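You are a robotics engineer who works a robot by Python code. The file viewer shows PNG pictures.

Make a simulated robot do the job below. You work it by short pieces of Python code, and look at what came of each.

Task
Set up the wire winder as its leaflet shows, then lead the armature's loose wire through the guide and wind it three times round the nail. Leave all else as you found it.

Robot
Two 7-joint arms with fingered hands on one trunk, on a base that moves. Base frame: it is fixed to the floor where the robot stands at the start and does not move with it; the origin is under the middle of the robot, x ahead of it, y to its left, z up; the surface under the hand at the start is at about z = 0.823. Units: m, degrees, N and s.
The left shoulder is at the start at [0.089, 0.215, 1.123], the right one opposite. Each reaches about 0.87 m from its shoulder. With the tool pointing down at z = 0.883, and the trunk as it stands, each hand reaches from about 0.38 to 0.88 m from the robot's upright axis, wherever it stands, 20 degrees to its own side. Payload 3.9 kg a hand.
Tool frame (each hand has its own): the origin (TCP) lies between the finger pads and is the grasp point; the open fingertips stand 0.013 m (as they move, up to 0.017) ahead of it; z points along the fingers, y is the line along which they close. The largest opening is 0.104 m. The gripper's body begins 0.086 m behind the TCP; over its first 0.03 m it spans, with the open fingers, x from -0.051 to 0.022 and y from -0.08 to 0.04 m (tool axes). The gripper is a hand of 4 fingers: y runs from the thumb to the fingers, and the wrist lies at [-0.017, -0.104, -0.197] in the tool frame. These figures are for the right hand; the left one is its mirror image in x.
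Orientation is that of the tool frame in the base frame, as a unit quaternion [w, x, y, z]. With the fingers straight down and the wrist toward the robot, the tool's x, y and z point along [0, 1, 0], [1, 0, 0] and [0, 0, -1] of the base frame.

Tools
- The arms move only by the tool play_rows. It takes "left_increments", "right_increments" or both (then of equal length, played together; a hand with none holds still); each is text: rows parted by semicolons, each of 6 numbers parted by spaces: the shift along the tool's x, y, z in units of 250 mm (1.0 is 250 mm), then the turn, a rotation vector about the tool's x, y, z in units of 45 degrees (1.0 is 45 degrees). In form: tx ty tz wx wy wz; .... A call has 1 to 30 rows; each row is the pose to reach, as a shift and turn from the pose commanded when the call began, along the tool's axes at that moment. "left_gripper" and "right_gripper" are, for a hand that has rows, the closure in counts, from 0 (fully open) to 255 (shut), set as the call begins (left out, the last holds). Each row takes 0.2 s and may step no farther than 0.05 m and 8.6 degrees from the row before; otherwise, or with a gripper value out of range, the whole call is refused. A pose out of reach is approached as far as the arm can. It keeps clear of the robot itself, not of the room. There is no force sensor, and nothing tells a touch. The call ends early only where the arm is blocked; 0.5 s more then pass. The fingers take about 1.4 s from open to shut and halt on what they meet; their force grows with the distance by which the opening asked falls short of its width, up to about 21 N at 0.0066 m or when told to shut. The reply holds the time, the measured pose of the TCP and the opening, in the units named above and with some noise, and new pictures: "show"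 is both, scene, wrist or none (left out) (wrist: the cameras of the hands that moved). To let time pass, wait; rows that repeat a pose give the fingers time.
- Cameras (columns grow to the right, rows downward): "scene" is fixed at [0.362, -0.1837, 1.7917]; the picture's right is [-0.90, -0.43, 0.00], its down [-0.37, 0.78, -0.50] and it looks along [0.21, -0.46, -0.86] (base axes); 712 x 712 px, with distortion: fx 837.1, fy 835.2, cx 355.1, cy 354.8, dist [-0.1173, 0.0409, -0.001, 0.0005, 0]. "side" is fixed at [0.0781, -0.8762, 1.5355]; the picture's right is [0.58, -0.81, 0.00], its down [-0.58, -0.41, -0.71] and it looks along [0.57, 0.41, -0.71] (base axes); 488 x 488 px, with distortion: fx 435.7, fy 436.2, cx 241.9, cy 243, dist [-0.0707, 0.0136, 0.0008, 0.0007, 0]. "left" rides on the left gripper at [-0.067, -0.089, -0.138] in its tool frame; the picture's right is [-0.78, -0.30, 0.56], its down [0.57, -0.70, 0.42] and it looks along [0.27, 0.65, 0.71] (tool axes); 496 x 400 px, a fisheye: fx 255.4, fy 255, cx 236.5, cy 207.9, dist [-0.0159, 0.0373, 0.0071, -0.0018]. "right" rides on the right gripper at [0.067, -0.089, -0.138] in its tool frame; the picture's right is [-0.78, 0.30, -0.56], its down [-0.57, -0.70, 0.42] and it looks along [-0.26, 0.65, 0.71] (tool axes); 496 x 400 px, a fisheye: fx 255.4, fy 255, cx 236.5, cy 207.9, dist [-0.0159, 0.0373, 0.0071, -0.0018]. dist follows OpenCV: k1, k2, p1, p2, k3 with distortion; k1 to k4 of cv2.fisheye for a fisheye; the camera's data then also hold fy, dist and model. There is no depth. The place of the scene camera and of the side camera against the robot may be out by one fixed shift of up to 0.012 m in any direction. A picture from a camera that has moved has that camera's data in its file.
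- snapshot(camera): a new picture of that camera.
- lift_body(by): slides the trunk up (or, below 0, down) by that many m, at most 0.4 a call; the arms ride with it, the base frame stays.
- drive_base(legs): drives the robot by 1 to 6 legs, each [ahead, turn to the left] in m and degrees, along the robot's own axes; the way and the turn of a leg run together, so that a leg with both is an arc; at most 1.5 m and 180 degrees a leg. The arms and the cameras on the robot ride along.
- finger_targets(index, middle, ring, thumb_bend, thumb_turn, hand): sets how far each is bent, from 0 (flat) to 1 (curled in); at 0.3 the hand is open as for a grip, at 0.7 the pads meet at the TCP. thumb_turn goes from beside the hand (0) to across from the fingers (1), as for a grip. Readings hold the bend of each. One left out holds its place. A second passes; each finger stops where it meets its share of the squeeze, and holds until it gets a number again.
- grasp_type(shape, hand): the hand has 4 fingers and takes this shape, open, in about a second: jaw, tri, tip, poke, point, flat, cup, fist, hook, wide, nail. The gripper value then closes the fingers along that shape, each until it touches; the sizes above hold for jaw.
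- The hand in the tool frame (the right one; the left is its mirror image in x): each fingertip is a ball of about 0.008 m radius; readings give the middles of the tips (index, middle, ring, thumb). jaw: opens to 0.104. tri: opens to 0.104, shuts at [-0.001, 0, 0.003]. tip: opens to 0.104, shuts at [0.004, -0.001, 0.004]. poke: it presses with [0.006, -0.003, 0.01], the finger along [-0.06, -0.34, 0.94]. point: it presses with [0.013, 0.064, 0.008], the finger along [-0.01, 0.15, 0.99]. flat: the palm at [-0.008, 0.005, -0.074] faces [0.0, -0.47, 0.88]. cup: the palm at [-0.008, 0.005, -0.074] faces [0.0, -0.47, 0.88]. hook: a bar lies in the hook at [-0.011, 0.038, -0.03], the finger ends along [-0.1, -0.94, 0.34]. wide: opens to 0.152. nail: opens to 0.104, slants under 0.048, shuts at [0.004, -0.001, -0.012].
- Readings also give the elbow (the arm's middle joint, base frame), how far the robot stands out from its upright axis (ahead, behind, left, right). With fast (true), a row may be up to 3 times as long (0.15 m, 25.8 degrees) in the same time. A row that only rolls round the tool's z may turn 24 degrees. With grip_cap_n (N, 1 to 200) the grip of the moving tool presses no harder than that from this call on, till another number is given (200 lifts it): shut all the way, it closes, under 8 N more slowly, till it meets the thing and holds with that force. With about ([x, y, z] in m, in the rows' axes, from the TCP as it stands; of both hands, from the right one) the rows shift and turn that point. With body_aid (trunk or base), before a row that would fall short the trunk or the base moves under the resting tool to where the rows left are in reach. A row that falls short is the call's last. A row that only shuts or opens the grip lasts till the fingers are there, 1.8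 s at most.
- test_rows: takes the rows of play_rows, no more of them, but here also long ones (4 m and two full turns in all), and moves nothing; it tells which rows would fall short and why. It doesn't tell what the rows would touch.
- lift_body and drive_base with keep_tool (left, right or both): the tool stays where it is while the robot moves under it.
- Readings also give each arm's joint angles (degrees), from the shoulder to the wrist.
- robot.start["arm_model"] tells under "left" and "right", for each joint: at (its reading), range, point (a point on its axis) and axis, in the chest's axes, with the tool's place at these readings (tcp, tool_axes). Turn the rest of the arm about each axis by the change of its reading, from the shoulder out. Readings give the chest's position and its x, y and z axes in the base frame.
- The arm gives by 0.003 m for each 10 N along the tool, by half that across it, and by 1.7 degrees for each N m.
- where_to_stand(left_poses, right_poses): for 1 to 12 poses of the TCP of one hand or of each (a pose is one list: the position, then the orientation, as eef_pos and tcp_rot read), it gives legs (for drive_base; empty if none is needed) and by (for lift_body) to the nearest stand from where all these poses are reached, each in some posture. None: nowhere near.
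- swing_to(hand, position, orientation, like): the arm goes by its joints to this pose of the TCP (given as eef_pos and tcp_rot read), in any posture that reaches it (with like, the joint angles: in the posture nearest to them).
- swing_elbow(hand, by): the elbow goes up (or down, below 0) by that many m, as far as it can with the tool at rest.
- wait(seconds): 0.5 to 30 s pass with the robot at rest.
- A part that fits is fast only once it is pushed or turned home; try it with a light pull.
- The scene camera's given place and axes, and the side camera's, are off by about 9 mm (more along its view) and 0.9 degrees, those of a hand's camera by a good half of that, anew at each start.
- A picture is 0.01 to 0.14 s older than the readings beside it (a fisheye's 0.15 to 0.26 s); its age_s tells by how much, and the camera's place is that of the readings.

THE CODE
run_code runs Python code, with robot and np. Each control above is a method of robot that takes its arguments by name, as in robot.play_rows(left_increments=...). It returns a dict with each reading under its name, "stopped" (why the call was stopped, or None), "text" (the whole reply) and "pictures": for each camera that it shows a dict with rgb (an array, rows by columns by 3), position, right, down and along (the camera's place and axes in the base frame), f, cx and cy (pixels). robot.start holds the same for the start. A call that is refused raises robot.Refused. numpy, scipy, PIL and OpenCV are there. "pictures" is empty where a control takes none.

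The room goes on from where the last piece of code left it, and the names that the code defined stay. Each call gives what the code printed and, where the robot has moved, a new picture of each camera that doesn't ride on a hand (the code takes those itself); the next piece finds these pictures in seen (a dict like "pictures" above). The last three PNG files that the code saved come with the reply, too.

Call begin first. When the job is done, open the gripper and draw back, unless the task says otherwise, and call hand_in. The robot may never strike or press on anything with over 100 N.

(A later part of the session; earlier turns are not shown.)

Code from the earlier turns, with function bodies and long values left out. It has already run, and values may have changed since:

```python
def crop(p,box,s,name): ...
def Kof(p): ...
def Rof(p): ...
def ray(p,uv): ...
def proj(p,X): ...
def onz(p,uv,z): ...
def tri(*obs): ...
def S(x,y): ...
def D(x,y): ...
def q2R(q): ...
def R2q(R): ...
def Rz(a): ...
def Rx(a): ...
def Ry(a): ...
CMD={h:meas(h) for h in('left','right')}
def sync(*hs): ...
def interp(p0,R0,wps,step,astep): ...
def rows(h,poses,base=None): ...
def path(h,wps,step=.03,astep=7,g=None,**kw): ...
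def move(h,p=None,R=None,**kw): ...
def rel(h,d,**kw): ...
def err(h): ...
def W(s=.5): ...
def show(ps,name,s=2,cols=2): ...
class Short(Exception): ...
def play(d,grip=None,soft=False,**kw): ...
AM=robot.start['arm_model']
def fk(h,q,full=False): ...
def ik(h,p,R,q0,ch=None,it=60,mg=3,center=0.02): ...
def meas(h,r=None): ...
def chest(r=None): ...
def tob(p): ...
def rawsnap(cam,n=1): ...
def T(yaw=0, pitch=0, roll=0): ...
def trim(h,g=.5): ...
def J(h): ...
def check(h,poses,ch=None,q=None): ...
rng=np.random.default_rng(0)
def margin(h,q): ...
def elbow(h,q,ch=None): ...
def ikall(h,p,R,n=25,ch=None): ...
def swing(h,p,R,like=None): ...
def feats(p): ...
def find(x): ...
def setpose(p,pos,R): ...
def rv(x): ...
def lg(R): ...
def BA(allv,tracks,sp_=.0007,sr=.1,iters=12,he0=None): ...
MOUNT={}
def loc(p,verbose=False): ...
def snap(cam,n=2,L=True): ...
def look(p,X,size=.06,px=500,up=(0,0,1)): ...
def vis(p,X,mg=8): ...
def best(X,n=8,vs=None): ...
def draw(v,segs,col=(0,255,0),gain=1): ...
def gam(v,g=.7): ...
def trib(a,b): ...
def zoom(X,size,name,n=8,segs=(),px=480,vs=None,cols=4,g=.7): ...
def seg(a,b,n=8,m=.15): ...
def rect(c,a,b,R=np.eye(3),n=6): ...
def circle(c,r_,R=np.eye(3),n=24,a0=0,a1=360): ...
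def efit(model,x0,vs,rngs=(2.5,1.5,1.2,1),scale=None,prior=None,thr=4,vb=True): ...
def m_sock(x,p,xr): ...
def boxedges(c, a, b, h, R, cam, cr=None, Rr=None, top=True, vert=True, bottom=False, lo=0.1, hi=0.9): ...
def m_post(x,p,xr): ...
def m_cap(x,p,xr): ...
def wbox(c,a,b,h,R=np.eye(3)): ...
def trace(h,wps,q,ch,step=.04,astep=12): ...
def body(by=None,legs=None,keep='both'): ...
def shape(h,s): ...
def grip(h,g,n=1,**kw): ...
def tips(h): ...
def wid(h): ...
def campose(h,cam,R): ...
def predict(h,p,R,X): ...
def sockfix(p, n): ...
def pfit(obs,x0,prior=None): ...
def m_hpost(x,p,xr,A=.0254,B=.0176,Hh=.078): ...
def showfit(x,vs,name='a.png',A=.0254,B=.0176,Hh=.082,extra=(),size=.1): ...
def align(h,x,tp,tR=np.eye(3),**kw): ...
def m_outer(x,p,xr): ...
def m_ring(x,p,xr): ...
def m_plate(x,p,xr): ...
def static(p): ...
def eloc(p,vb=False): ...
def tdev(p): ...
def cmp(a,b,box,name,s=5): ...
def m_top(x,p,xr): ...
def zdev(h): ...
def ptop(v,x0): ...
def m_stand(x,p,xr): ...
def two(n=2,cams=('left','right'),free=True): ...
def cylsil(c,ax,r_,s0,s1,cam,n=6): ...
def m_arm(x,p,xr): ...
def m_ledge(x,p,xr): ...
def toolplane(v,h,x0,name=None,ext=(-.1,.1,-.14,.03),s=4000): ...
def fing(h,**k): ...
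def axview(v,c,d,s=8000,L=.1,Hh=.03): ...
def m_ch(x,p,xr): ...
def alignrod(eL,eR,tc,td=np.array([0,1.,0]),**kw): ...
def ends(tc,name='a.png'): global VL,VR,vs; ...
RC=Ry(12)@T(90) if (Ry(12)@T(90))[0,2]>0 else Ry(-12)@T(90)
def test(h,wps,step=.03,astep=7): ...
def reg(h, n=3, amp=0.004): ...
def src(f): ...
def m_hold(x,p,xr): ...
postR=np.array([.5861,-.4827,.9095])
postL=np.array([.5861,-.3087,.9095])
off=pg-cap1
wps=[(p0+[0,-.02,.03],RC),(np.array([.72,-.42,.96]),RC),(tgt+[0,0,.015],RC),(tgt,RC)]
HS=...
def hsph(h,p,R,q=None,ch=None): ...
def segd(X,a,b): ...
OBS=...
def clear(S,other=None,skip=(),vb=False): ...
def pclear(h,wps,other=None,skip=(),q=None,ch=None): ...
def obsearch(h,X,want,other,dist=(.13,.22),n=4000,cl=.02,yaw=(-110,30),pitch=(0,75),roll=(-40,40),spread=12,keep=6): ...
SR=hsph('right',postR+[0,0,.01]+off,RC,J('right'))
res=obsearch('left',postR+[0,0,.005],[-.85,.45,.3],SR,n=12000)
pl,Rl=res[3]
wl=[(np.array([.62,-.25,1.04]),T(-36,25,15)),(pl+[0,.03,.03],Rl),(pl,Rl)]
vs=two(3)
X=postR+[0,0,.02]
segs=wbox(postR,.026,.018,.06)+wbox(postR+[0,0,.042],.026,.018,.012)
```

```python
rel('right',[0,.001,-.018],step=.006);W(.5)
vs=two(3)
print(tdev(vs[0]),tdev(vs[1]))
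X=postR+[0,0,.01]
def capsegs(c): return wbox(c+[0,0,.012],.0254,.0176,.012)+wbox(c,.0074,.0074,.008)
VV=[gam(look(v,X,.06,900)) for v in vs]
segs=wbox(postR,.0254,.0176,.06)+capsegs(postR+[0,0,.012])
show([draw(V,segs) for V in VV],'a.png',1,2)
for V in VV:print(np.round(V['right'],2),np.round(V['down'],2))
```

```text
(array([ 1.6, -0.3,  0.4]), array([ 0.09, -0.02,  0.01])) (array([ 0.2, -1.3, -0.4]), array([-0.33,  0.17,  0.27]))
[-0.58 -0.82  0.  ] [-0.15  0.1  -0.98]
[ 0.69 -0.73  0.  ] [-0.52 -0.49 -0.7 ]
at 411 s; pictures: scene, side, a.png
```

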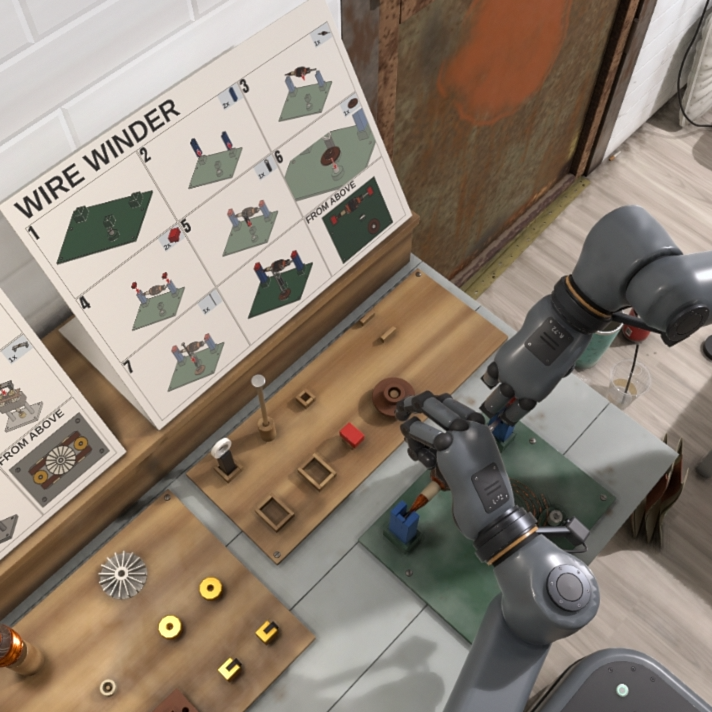

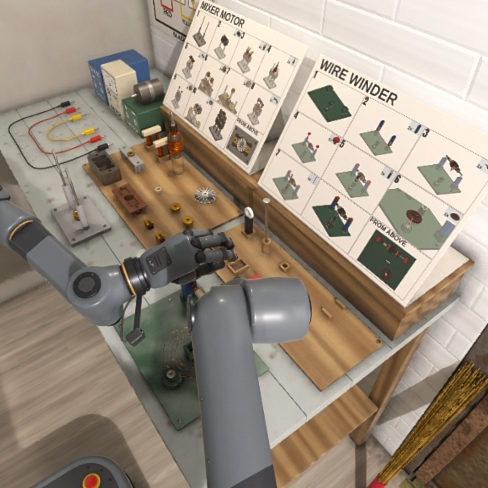

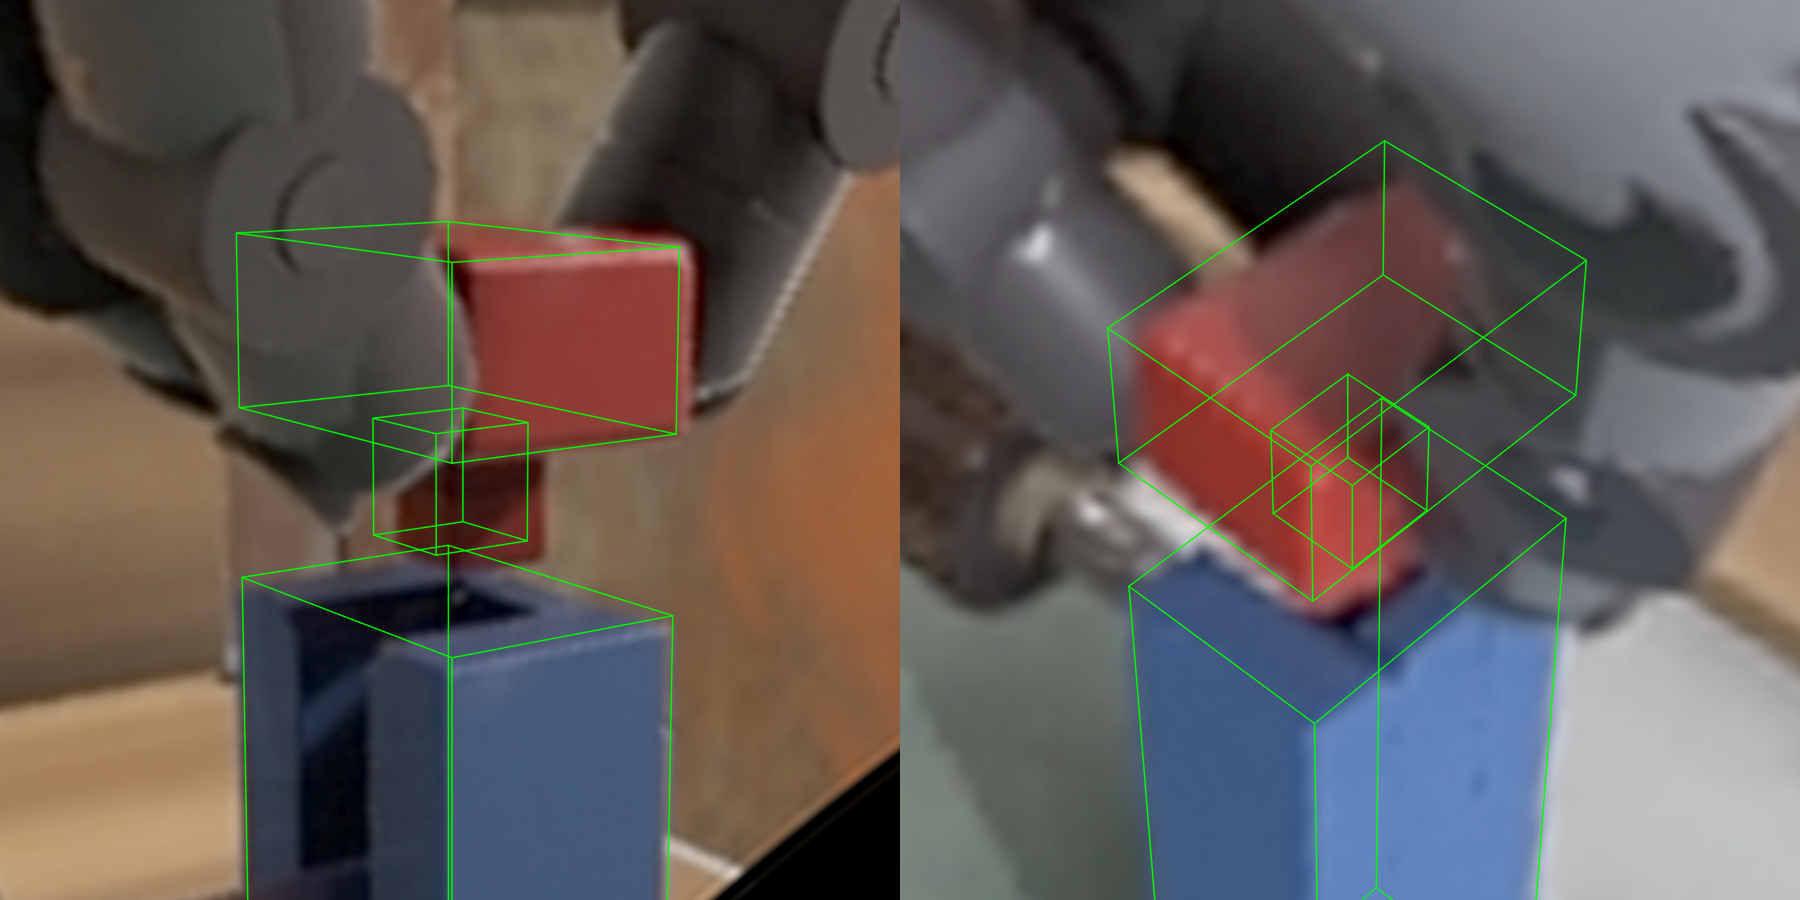

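```python
rel('right',[.0001,.002,-.001]);W(.5)
vs=two(2)
ims=[draw(gam(look(v,X,.06,600)),wbox(postR,.0254,.0176,.06)+capsegs(postR+[0,0,.0105])) for v in vs]
print(tdev(vs[1]))
show(ims,'a.png',1.5,2)
```

```text
(array([-0.2, -1.3,  0.1]), array([-0.39, -0.14,  0.27]))
at 412 s; pictures: scene, side, a.png
```

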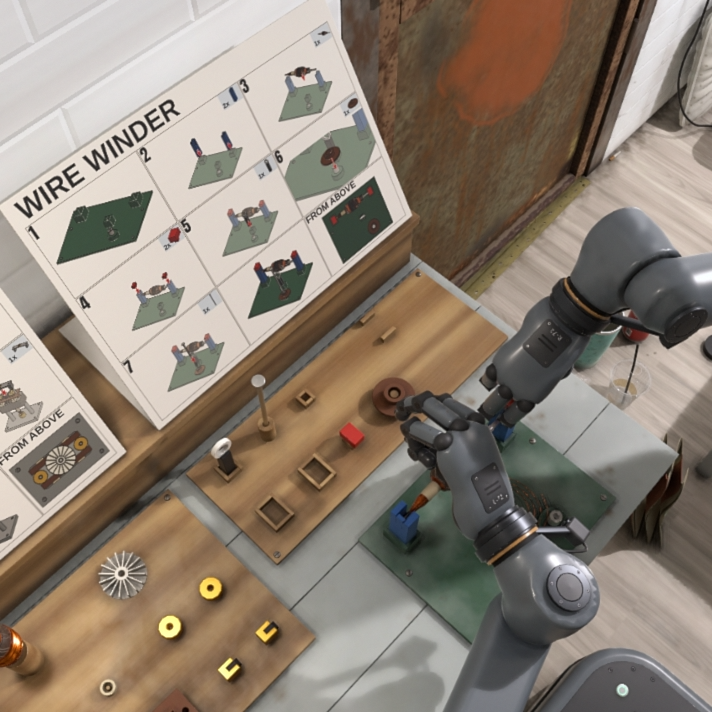

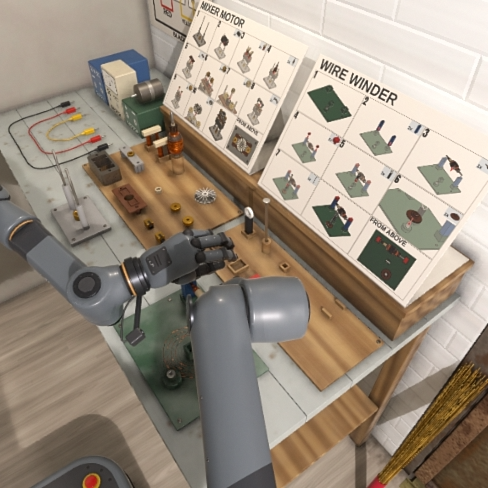

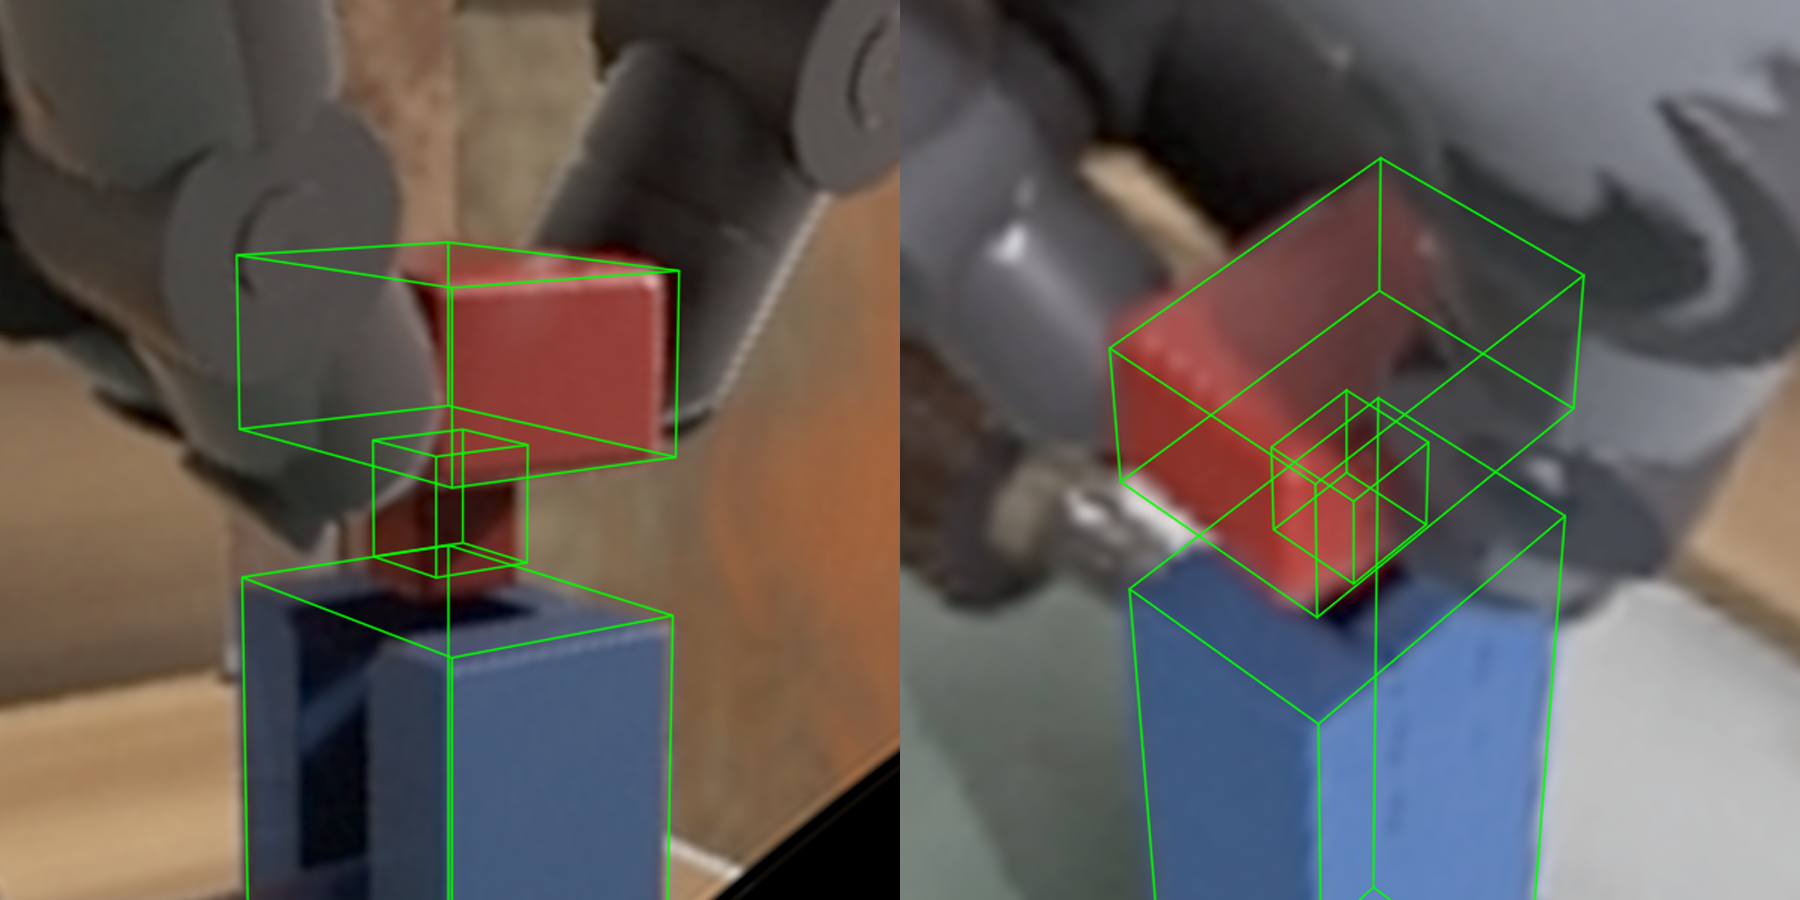

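```python
rel('right',[0,-.0003,0])
ims=[]
for dz in (.004,.003,.002,.002):
    rel('right',[0,0,-dz],step=.002);W(.5)
    vs=two(1);print(np.round(CMD['right'][0],4),tdev(vs[1]),wid('right'))
    ims.append(gam(look(vs[0],X,.06,480)))
ims.append(gam(look(vs[1],X,.06,480)))
show(ims,'a.png',1.3,3)
```

```text
[ 0.5844 -0.48    0.926 ] (array([ 0.6, -1. , -0.1]), array([-0.32,  0.12,  0.27])) 0.0145
[ 0.5844 -0.48    0.923 ] (array([ 0.5, -1.5,  0.1]), array([-0.31,  0.22,  0.36])) 0.0144
[ 0.5844 -0.48    0.921 ] (array([ 0.4, -1.5,  0.3]), array([-0.33,  0.13,  0.33])) 0.0144
[ 0.5844 -0.48    0.919 ] (array([ 1.2, -1.2, -0.9]), array([-0.23,  0.53,  0.33])) 0.0144
at 417 s; pictures: scene, side, a.png
```

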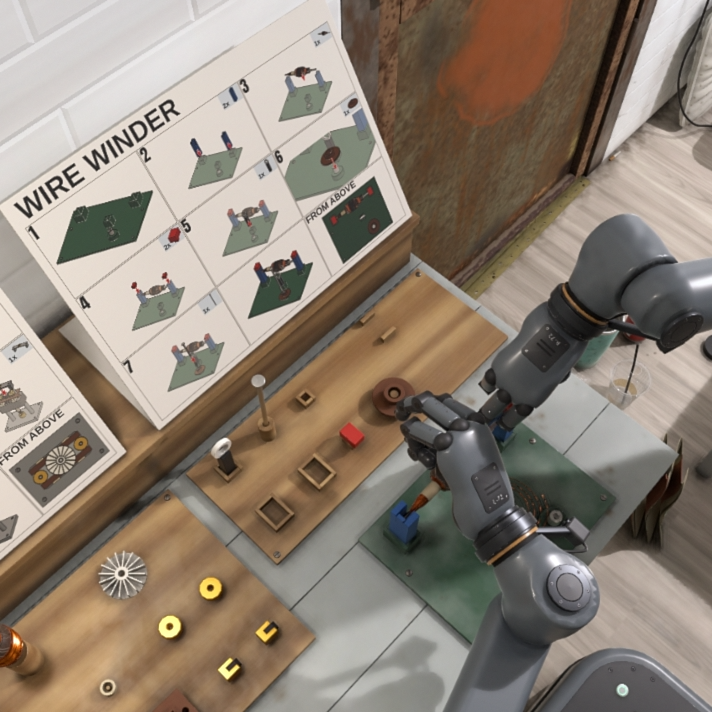

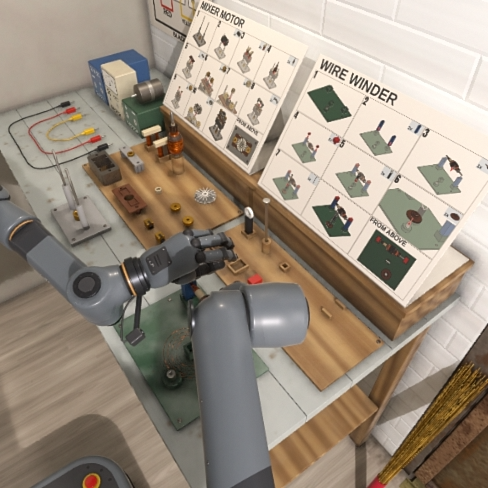

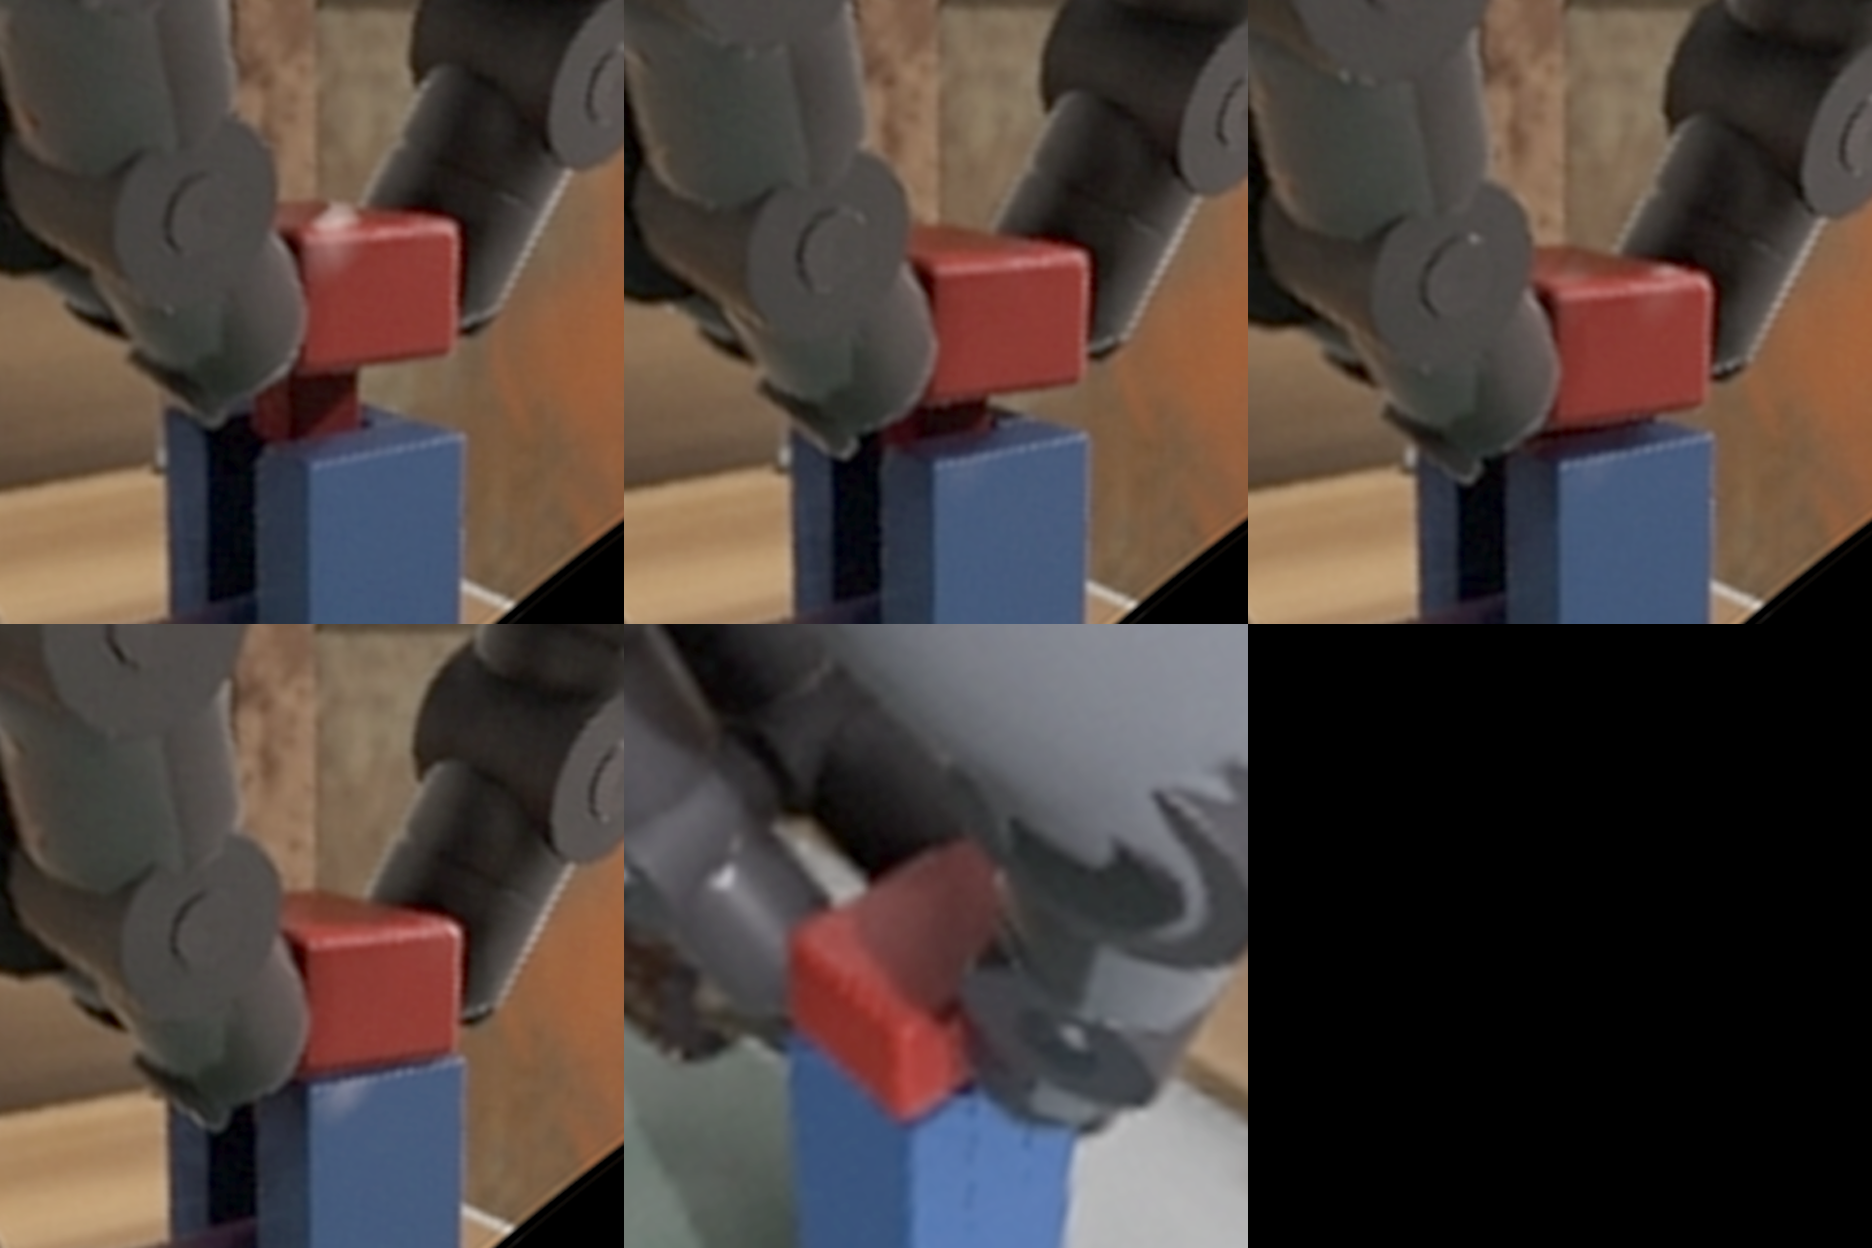

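```python
rel('right',[0,0,-.0015],step=.001);W(.5)
vs=two(1);ims=[gam(look(vs[0],X,.06,480))];print(tdev(vs[1]))
grip('right',178,n=3)
rel('right',[0,0,.025],step=.008);W(.5)
vs=two(2);ims+=[gam(look(v,X,.06,480)) for v in vs];print(tdev(vs[1]))
show(ims,'a.png',1.3,3)
```

```text
(array([ 1. , -0.6,  0.2]), array([-0.27,  0.44,  0.38]))
(array([-0.9, -1.5,  0.4]), array([-0.4 , -0.16,  0.28]))
at 422 s; pictures: scene, side, a.png
```

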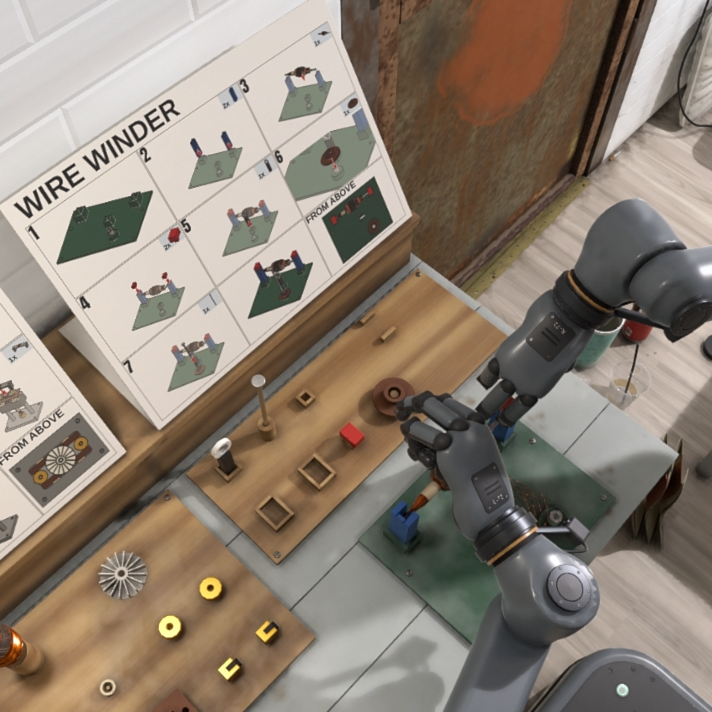

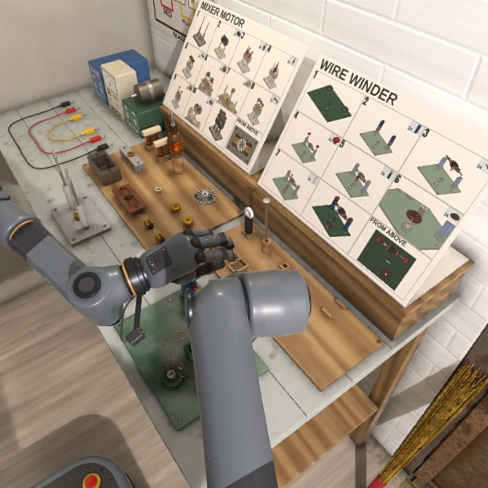

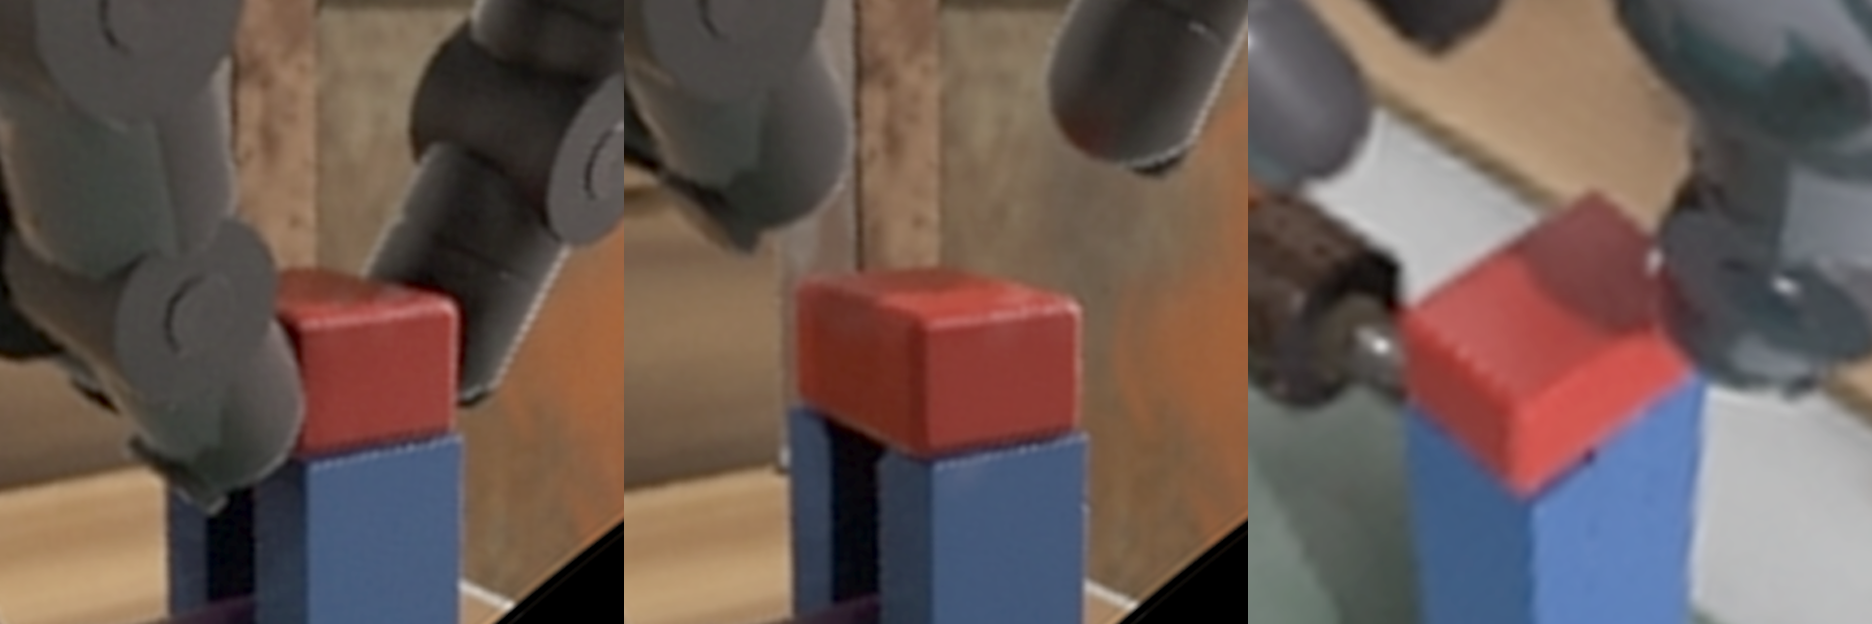

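```python
cap2=np.array([.7113,-.3553,.8462])
RC2=Ry(-6)@T(90)
off2=-RC2@[-.0015,-.0012,.0038]
pg2=cap2+off2
SR2=hsph('right',postL+[0,0,.01]+off2,RC2)
wl=[(pl+[0,.03,.02],Rl),(pl+[0,.174,.02],Rl),(pl+[0,.174,0],Rl)]
print(pclear('left',wl,None))
test('left',wl)
q=check('left',interp(*CMD['left'],wl,.02,8))[-1][0];SL=hsph('left',*wl[-1],q);print(np.round(SL,3))
wr=[(CMD['right'][0]+[0,0,.01],RC2),(pg2+[0,0,.1],RC2),(pg2+[0,0,.025],RC2)]
print(pclear('right',wr,SL))
print(pclear('right',wr+[(pg2+[0,0,.1],RC2),(postL+[0,0,.04]+off2,RC2)],SL))
```

```text
(np.float64(0.033), 'postL', 'margin', 19, 'err', np.float64(0.0), array([ -6.,  62., -26., 121., -72., -31., 105.]))
every row is in reach
left fingertips at the last pose, as now bent (base frame): [[0.539, -0.405, 0.982], [0.547, -0.389, 0.987], [0.501, -0.346, 1.001], [0.531, -0.383, 0.957]]
[[ 0.632 -0.195  0.973  0.022]
 [ 0.621 -0.195  1.015  0.033]
 [ 0.583 -0.185  0.967  0.025]
 [ 0.572 -0.183  1.01   0.045]
 [ 0.524 -0.171  1.005  0.05 ]
 [ 0.473 -0.158  0.996  0.045]
 [ 0.415 -0.144  0.986  0.062]
 [ 0.46  -0.229  0.946  0.028]
 [ 0.357 -0.108  0.981  0.058]
 [ 0.299 -0.072  0.977  0.058]
 [ 0.241 -0.036  0.972  0.058]
 [ 0.183 -0.     0.967  0.058]
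 [ 0.126  0.036  0.963  0.058]]
(np.float64(0.003), 'postR', 'margin', 24, 'err', np.float64(0.0), array([ 64.,  28., -56.,  76.,  87., -62., -43.]))
(np.float64(0.003), 'postR', 'margin', 24, 'err', np.float64(0.0), array([ 67.,  39., -60., 109.,  80., -62., -13.]))
at 422 s; pictures: scene, side
```

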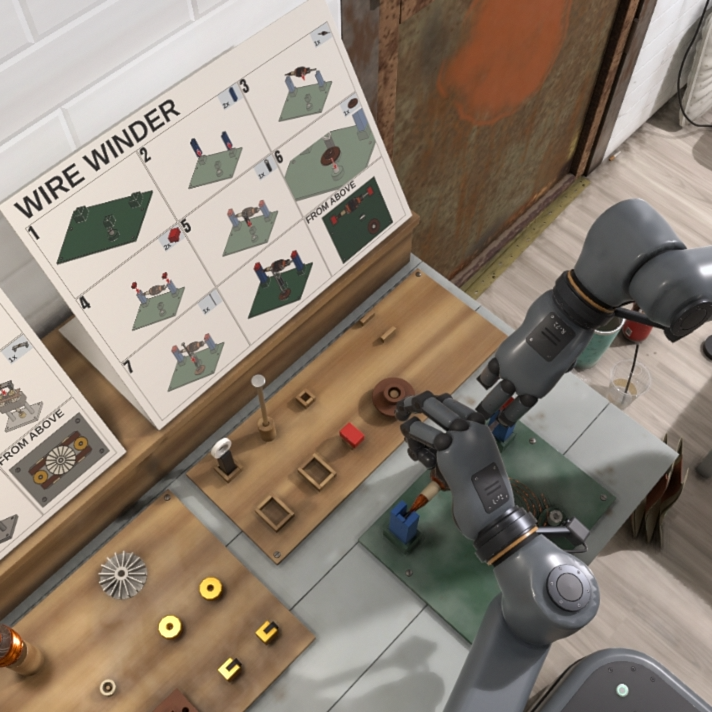

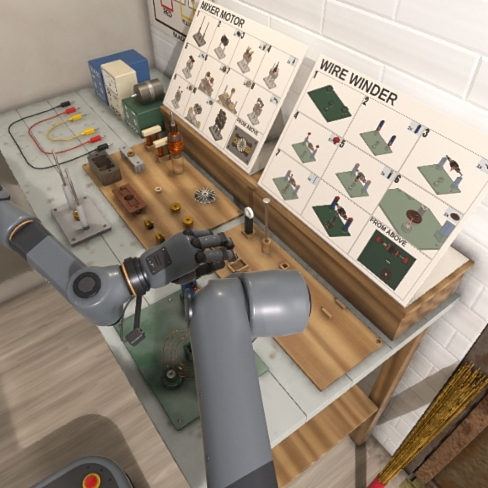

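```python
path('left',wl)
print(J('left'),clear(hsph('left',*CMD['left'],J('left'))))
wr=[(CMD['right'][0]+[0,0,.02],RC2),(pg2+[0,0,.11],RC2),(pg2+[0,0,.025],RC2)]
path('right',wr,step=.02);W(.5)
vs=two(2);print(tdev(vs[0]),tdev(vs[1]),err('right'))
show([draw(gam(look(v,cap2+[0,0,.01],.1,640)),wbox(cap2+[0,0,.0055],.0254,.0176,.012)) for v in vs],'a.png',1,3)
```

```text
[21.2, 84.5, -59.4, 123.1, -65.4, -51.8, 119.5] (np.float64(0.08644078744932374), 'bench')
(array([-0.7,  0.5,  1.2]), array([-0.03,  0.04,  0.02])) (array([-1., -1., -0.]), array([-0.22, -0.02,  0.4 ])) (array([ 0.2, -1.8, -0.3]), array([-0.18,  0.04,  0.31]))
at 428 s; pictures: scene, side, a.png
```

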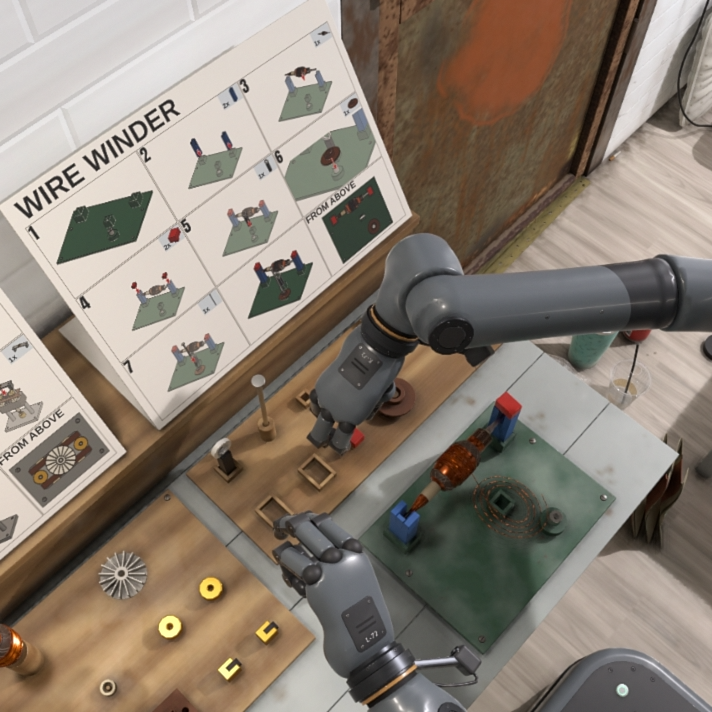

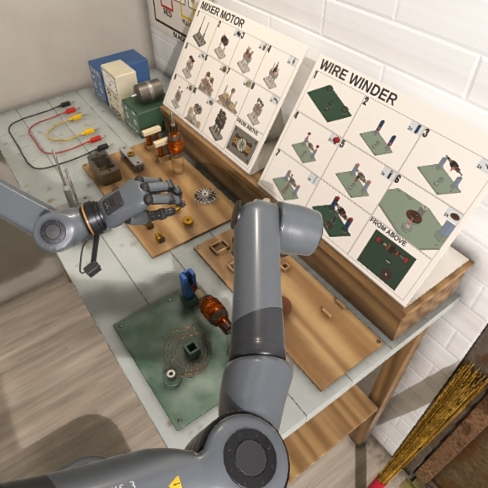

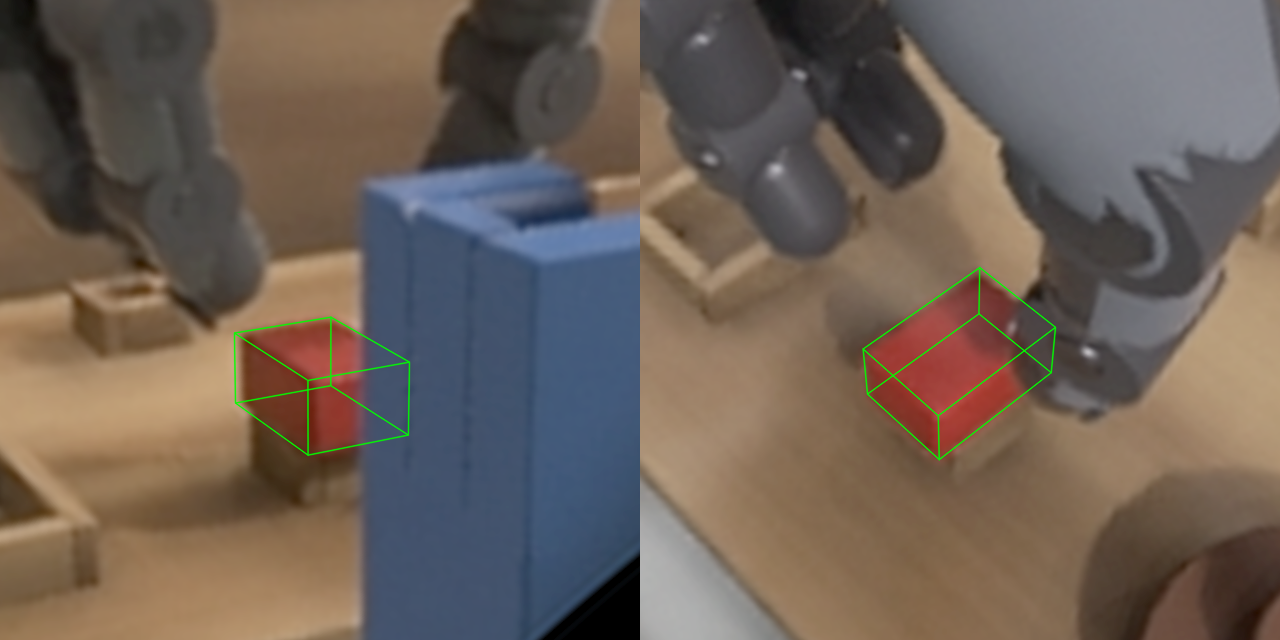

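```python
move('right',pg2+[0.0005,0.0003,0],RC2,step=.005);W(.5)
grip('right',255,n=3,grip_cap_n=8);W(.5)
print(wid('right'),tips('right'))
rel('right',[0,0,.016],step=.004)
print(wid('right'))
assert .012<wid('right')<.018
path('right',[(pg2+[0,0,.105],RC2),(postL+[0,0,.006+.035]+off2,RC2)],step=.02)
move('right',postL+[0,0.0005,.006+.0135]+off2,RC2,step=.006);W(.5)
vs=two(3);print(tdev(vs[0]),tdev(vs[1]),wid('right'))
X=postL+[0,0,.01]
VV=[gam(look(v,X,.06,900)) for v in vs]
show([draw(V,wbox(postL,.0254,.0176,.06)+capsegs(postL+[0,0,.0135])) for V in VV],'a.png',1,2)
for V in VV:print(np.round(V['right'],2),np.round(V['down'],2))
```

```text
0.0135 [[ 0.0073  0.0129  0.0043]
 [-0.0114  0.015   0.0032]
 [-0.0301 -0.0064 -0.063 ]
 [-0.0014 -0.0167  0.0038]]
0.0126
(array([-0.6,  0.6,  1.3]), array([-0.06,  0.09, -0.08])) (array([-0.2, -0.5, -0.7]), array([-0.37,  0.03,  0.16])) 0.0126
[-0.57 -0.82  0.  ] [-0.15  0.11 -0.98]
[ 0.73 -0.69  0.  ] [-0.52 -0.55 -0.65]
at 438 s; pictures: scene, side, a.png
```

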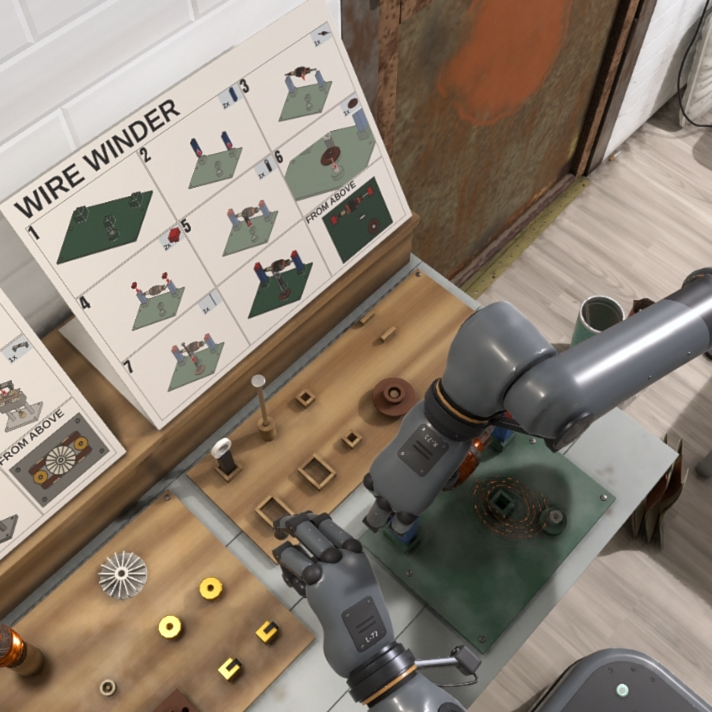

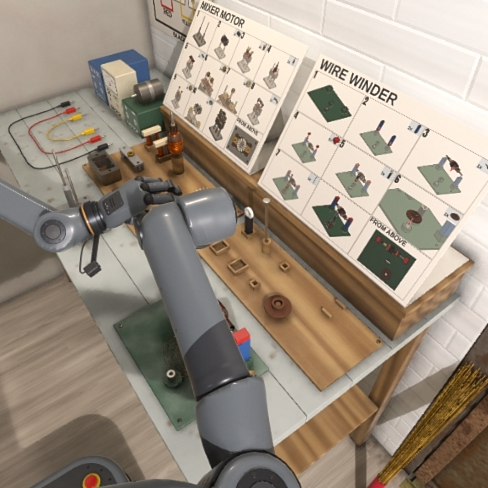

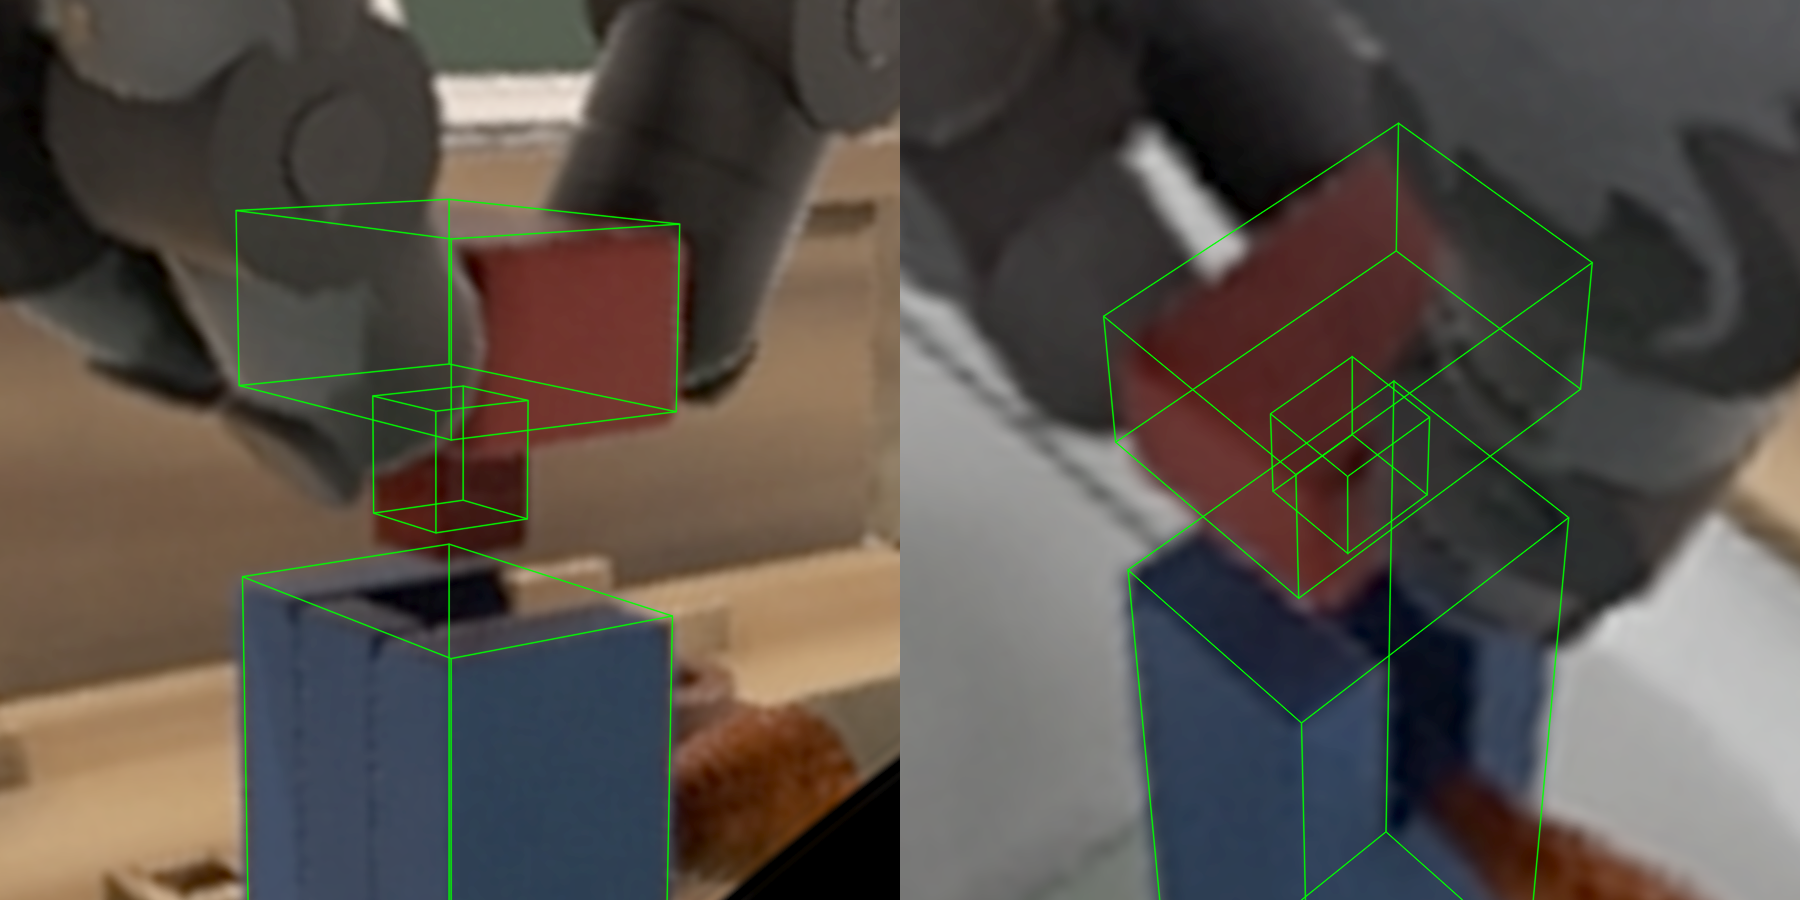

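```python
print(tips('right'))
A,B=.0254/2,.0176/2
obs=[(VV[0],(-A,-B,.012),(688,228)),(VV[0],(-A,-B,0),(678,424)),(VV[0],(.0036,.0036,-.0083),(376,543)),(VV[0],(-.0036,-.0036,-.0083),(523,545)),
     (VV[1],(-A,B,.012),(216,340)),(VV[1],(-A,B,0),(228,468)),(VV[1],(-A,-B,0),(420,618)),(VV[1],(A,B,.012),(485,138))]
x=pfit(obs,np.r_[postL+[0,0,.0135],0,0,0]);print(np.round((x[:3]-postL)*1e3,1),np.round(x[3:],1))
def capsegs6(x):
    R=rv(np.radians(x[3:6]));return wbox(x[:3]+R[:,2]*.012,.0254,.0176,.012,R)+wbox(x[:3],.0072,.0072,.0083,R)
show([draw(gam(V,.8),capsegs6(x)) for V in VV],'a.png',1,2)
```

```text
[[ 0.0073  0.0129  0.0043]
 [-0.0111  0.0143  0.0029]
 [-0.0299 -0.0044 -0.0644]
 [-0.0003 -0.017   0.0036]]
res [-4.7 10.4  3.9  0.2  0.8 -3.   5.2 -3.8  1.5  0.  -6.7 -1.3  3.4 -5.1  0.4  0.2]
[ 0.  -0.2 12.1] [1.2 2.2 5.4]
at 438 s; pictures: a.png
```

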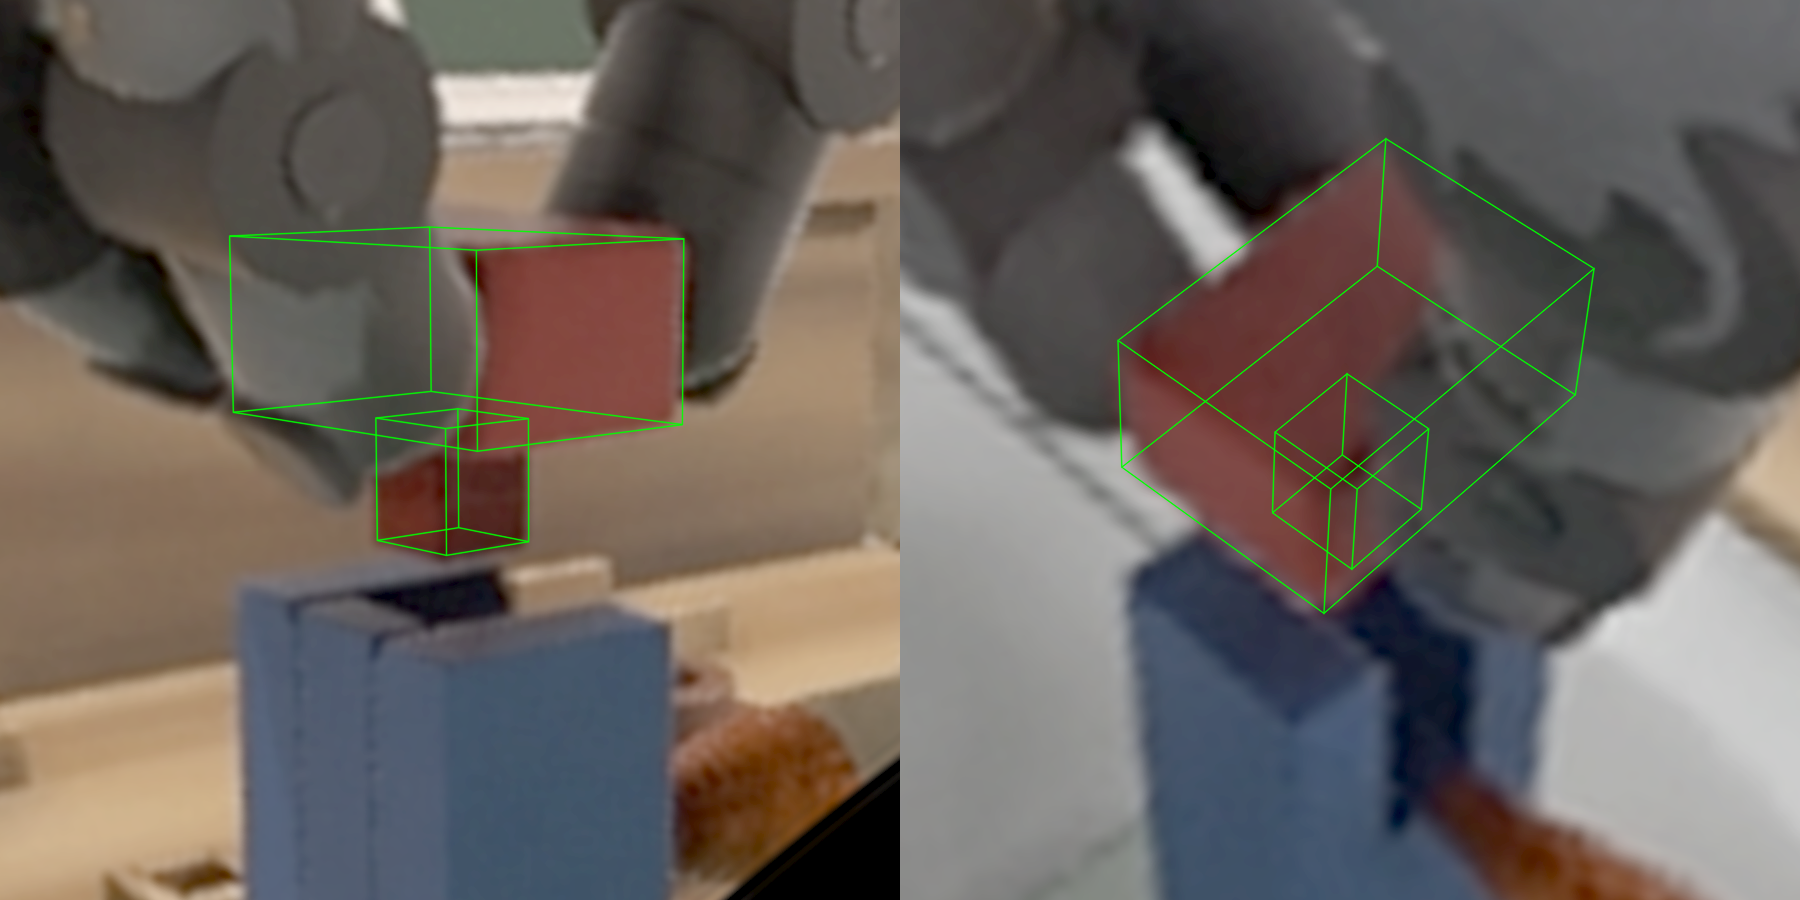

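```python
x[3:]=[1.2,1.0,5.0]
align('right',x,postL+[-.0003,.0002,.0105]);W(.5)
vs=two(3);print(tdev(vs[0]),tdev(vs[1]),wid('right'))
VV=[gam(look(v,X,.06,900),.6) for v in vs]
show([draw(V,wbox(postL,.0254,.0176,.06)+capsegs(postL+[0,0,.0105])) for V in VV],'a.png',1,2)
```

```text
(array([-0.5,  0.4,  1.2]), array([-0.01,  0.09, -0.07])) (array([ 0. , -1.1, -0.7]), array([-0.24, -0.  ,  0.05])) 0.0126
at 439 s; pictures: scene, side, a.png
```

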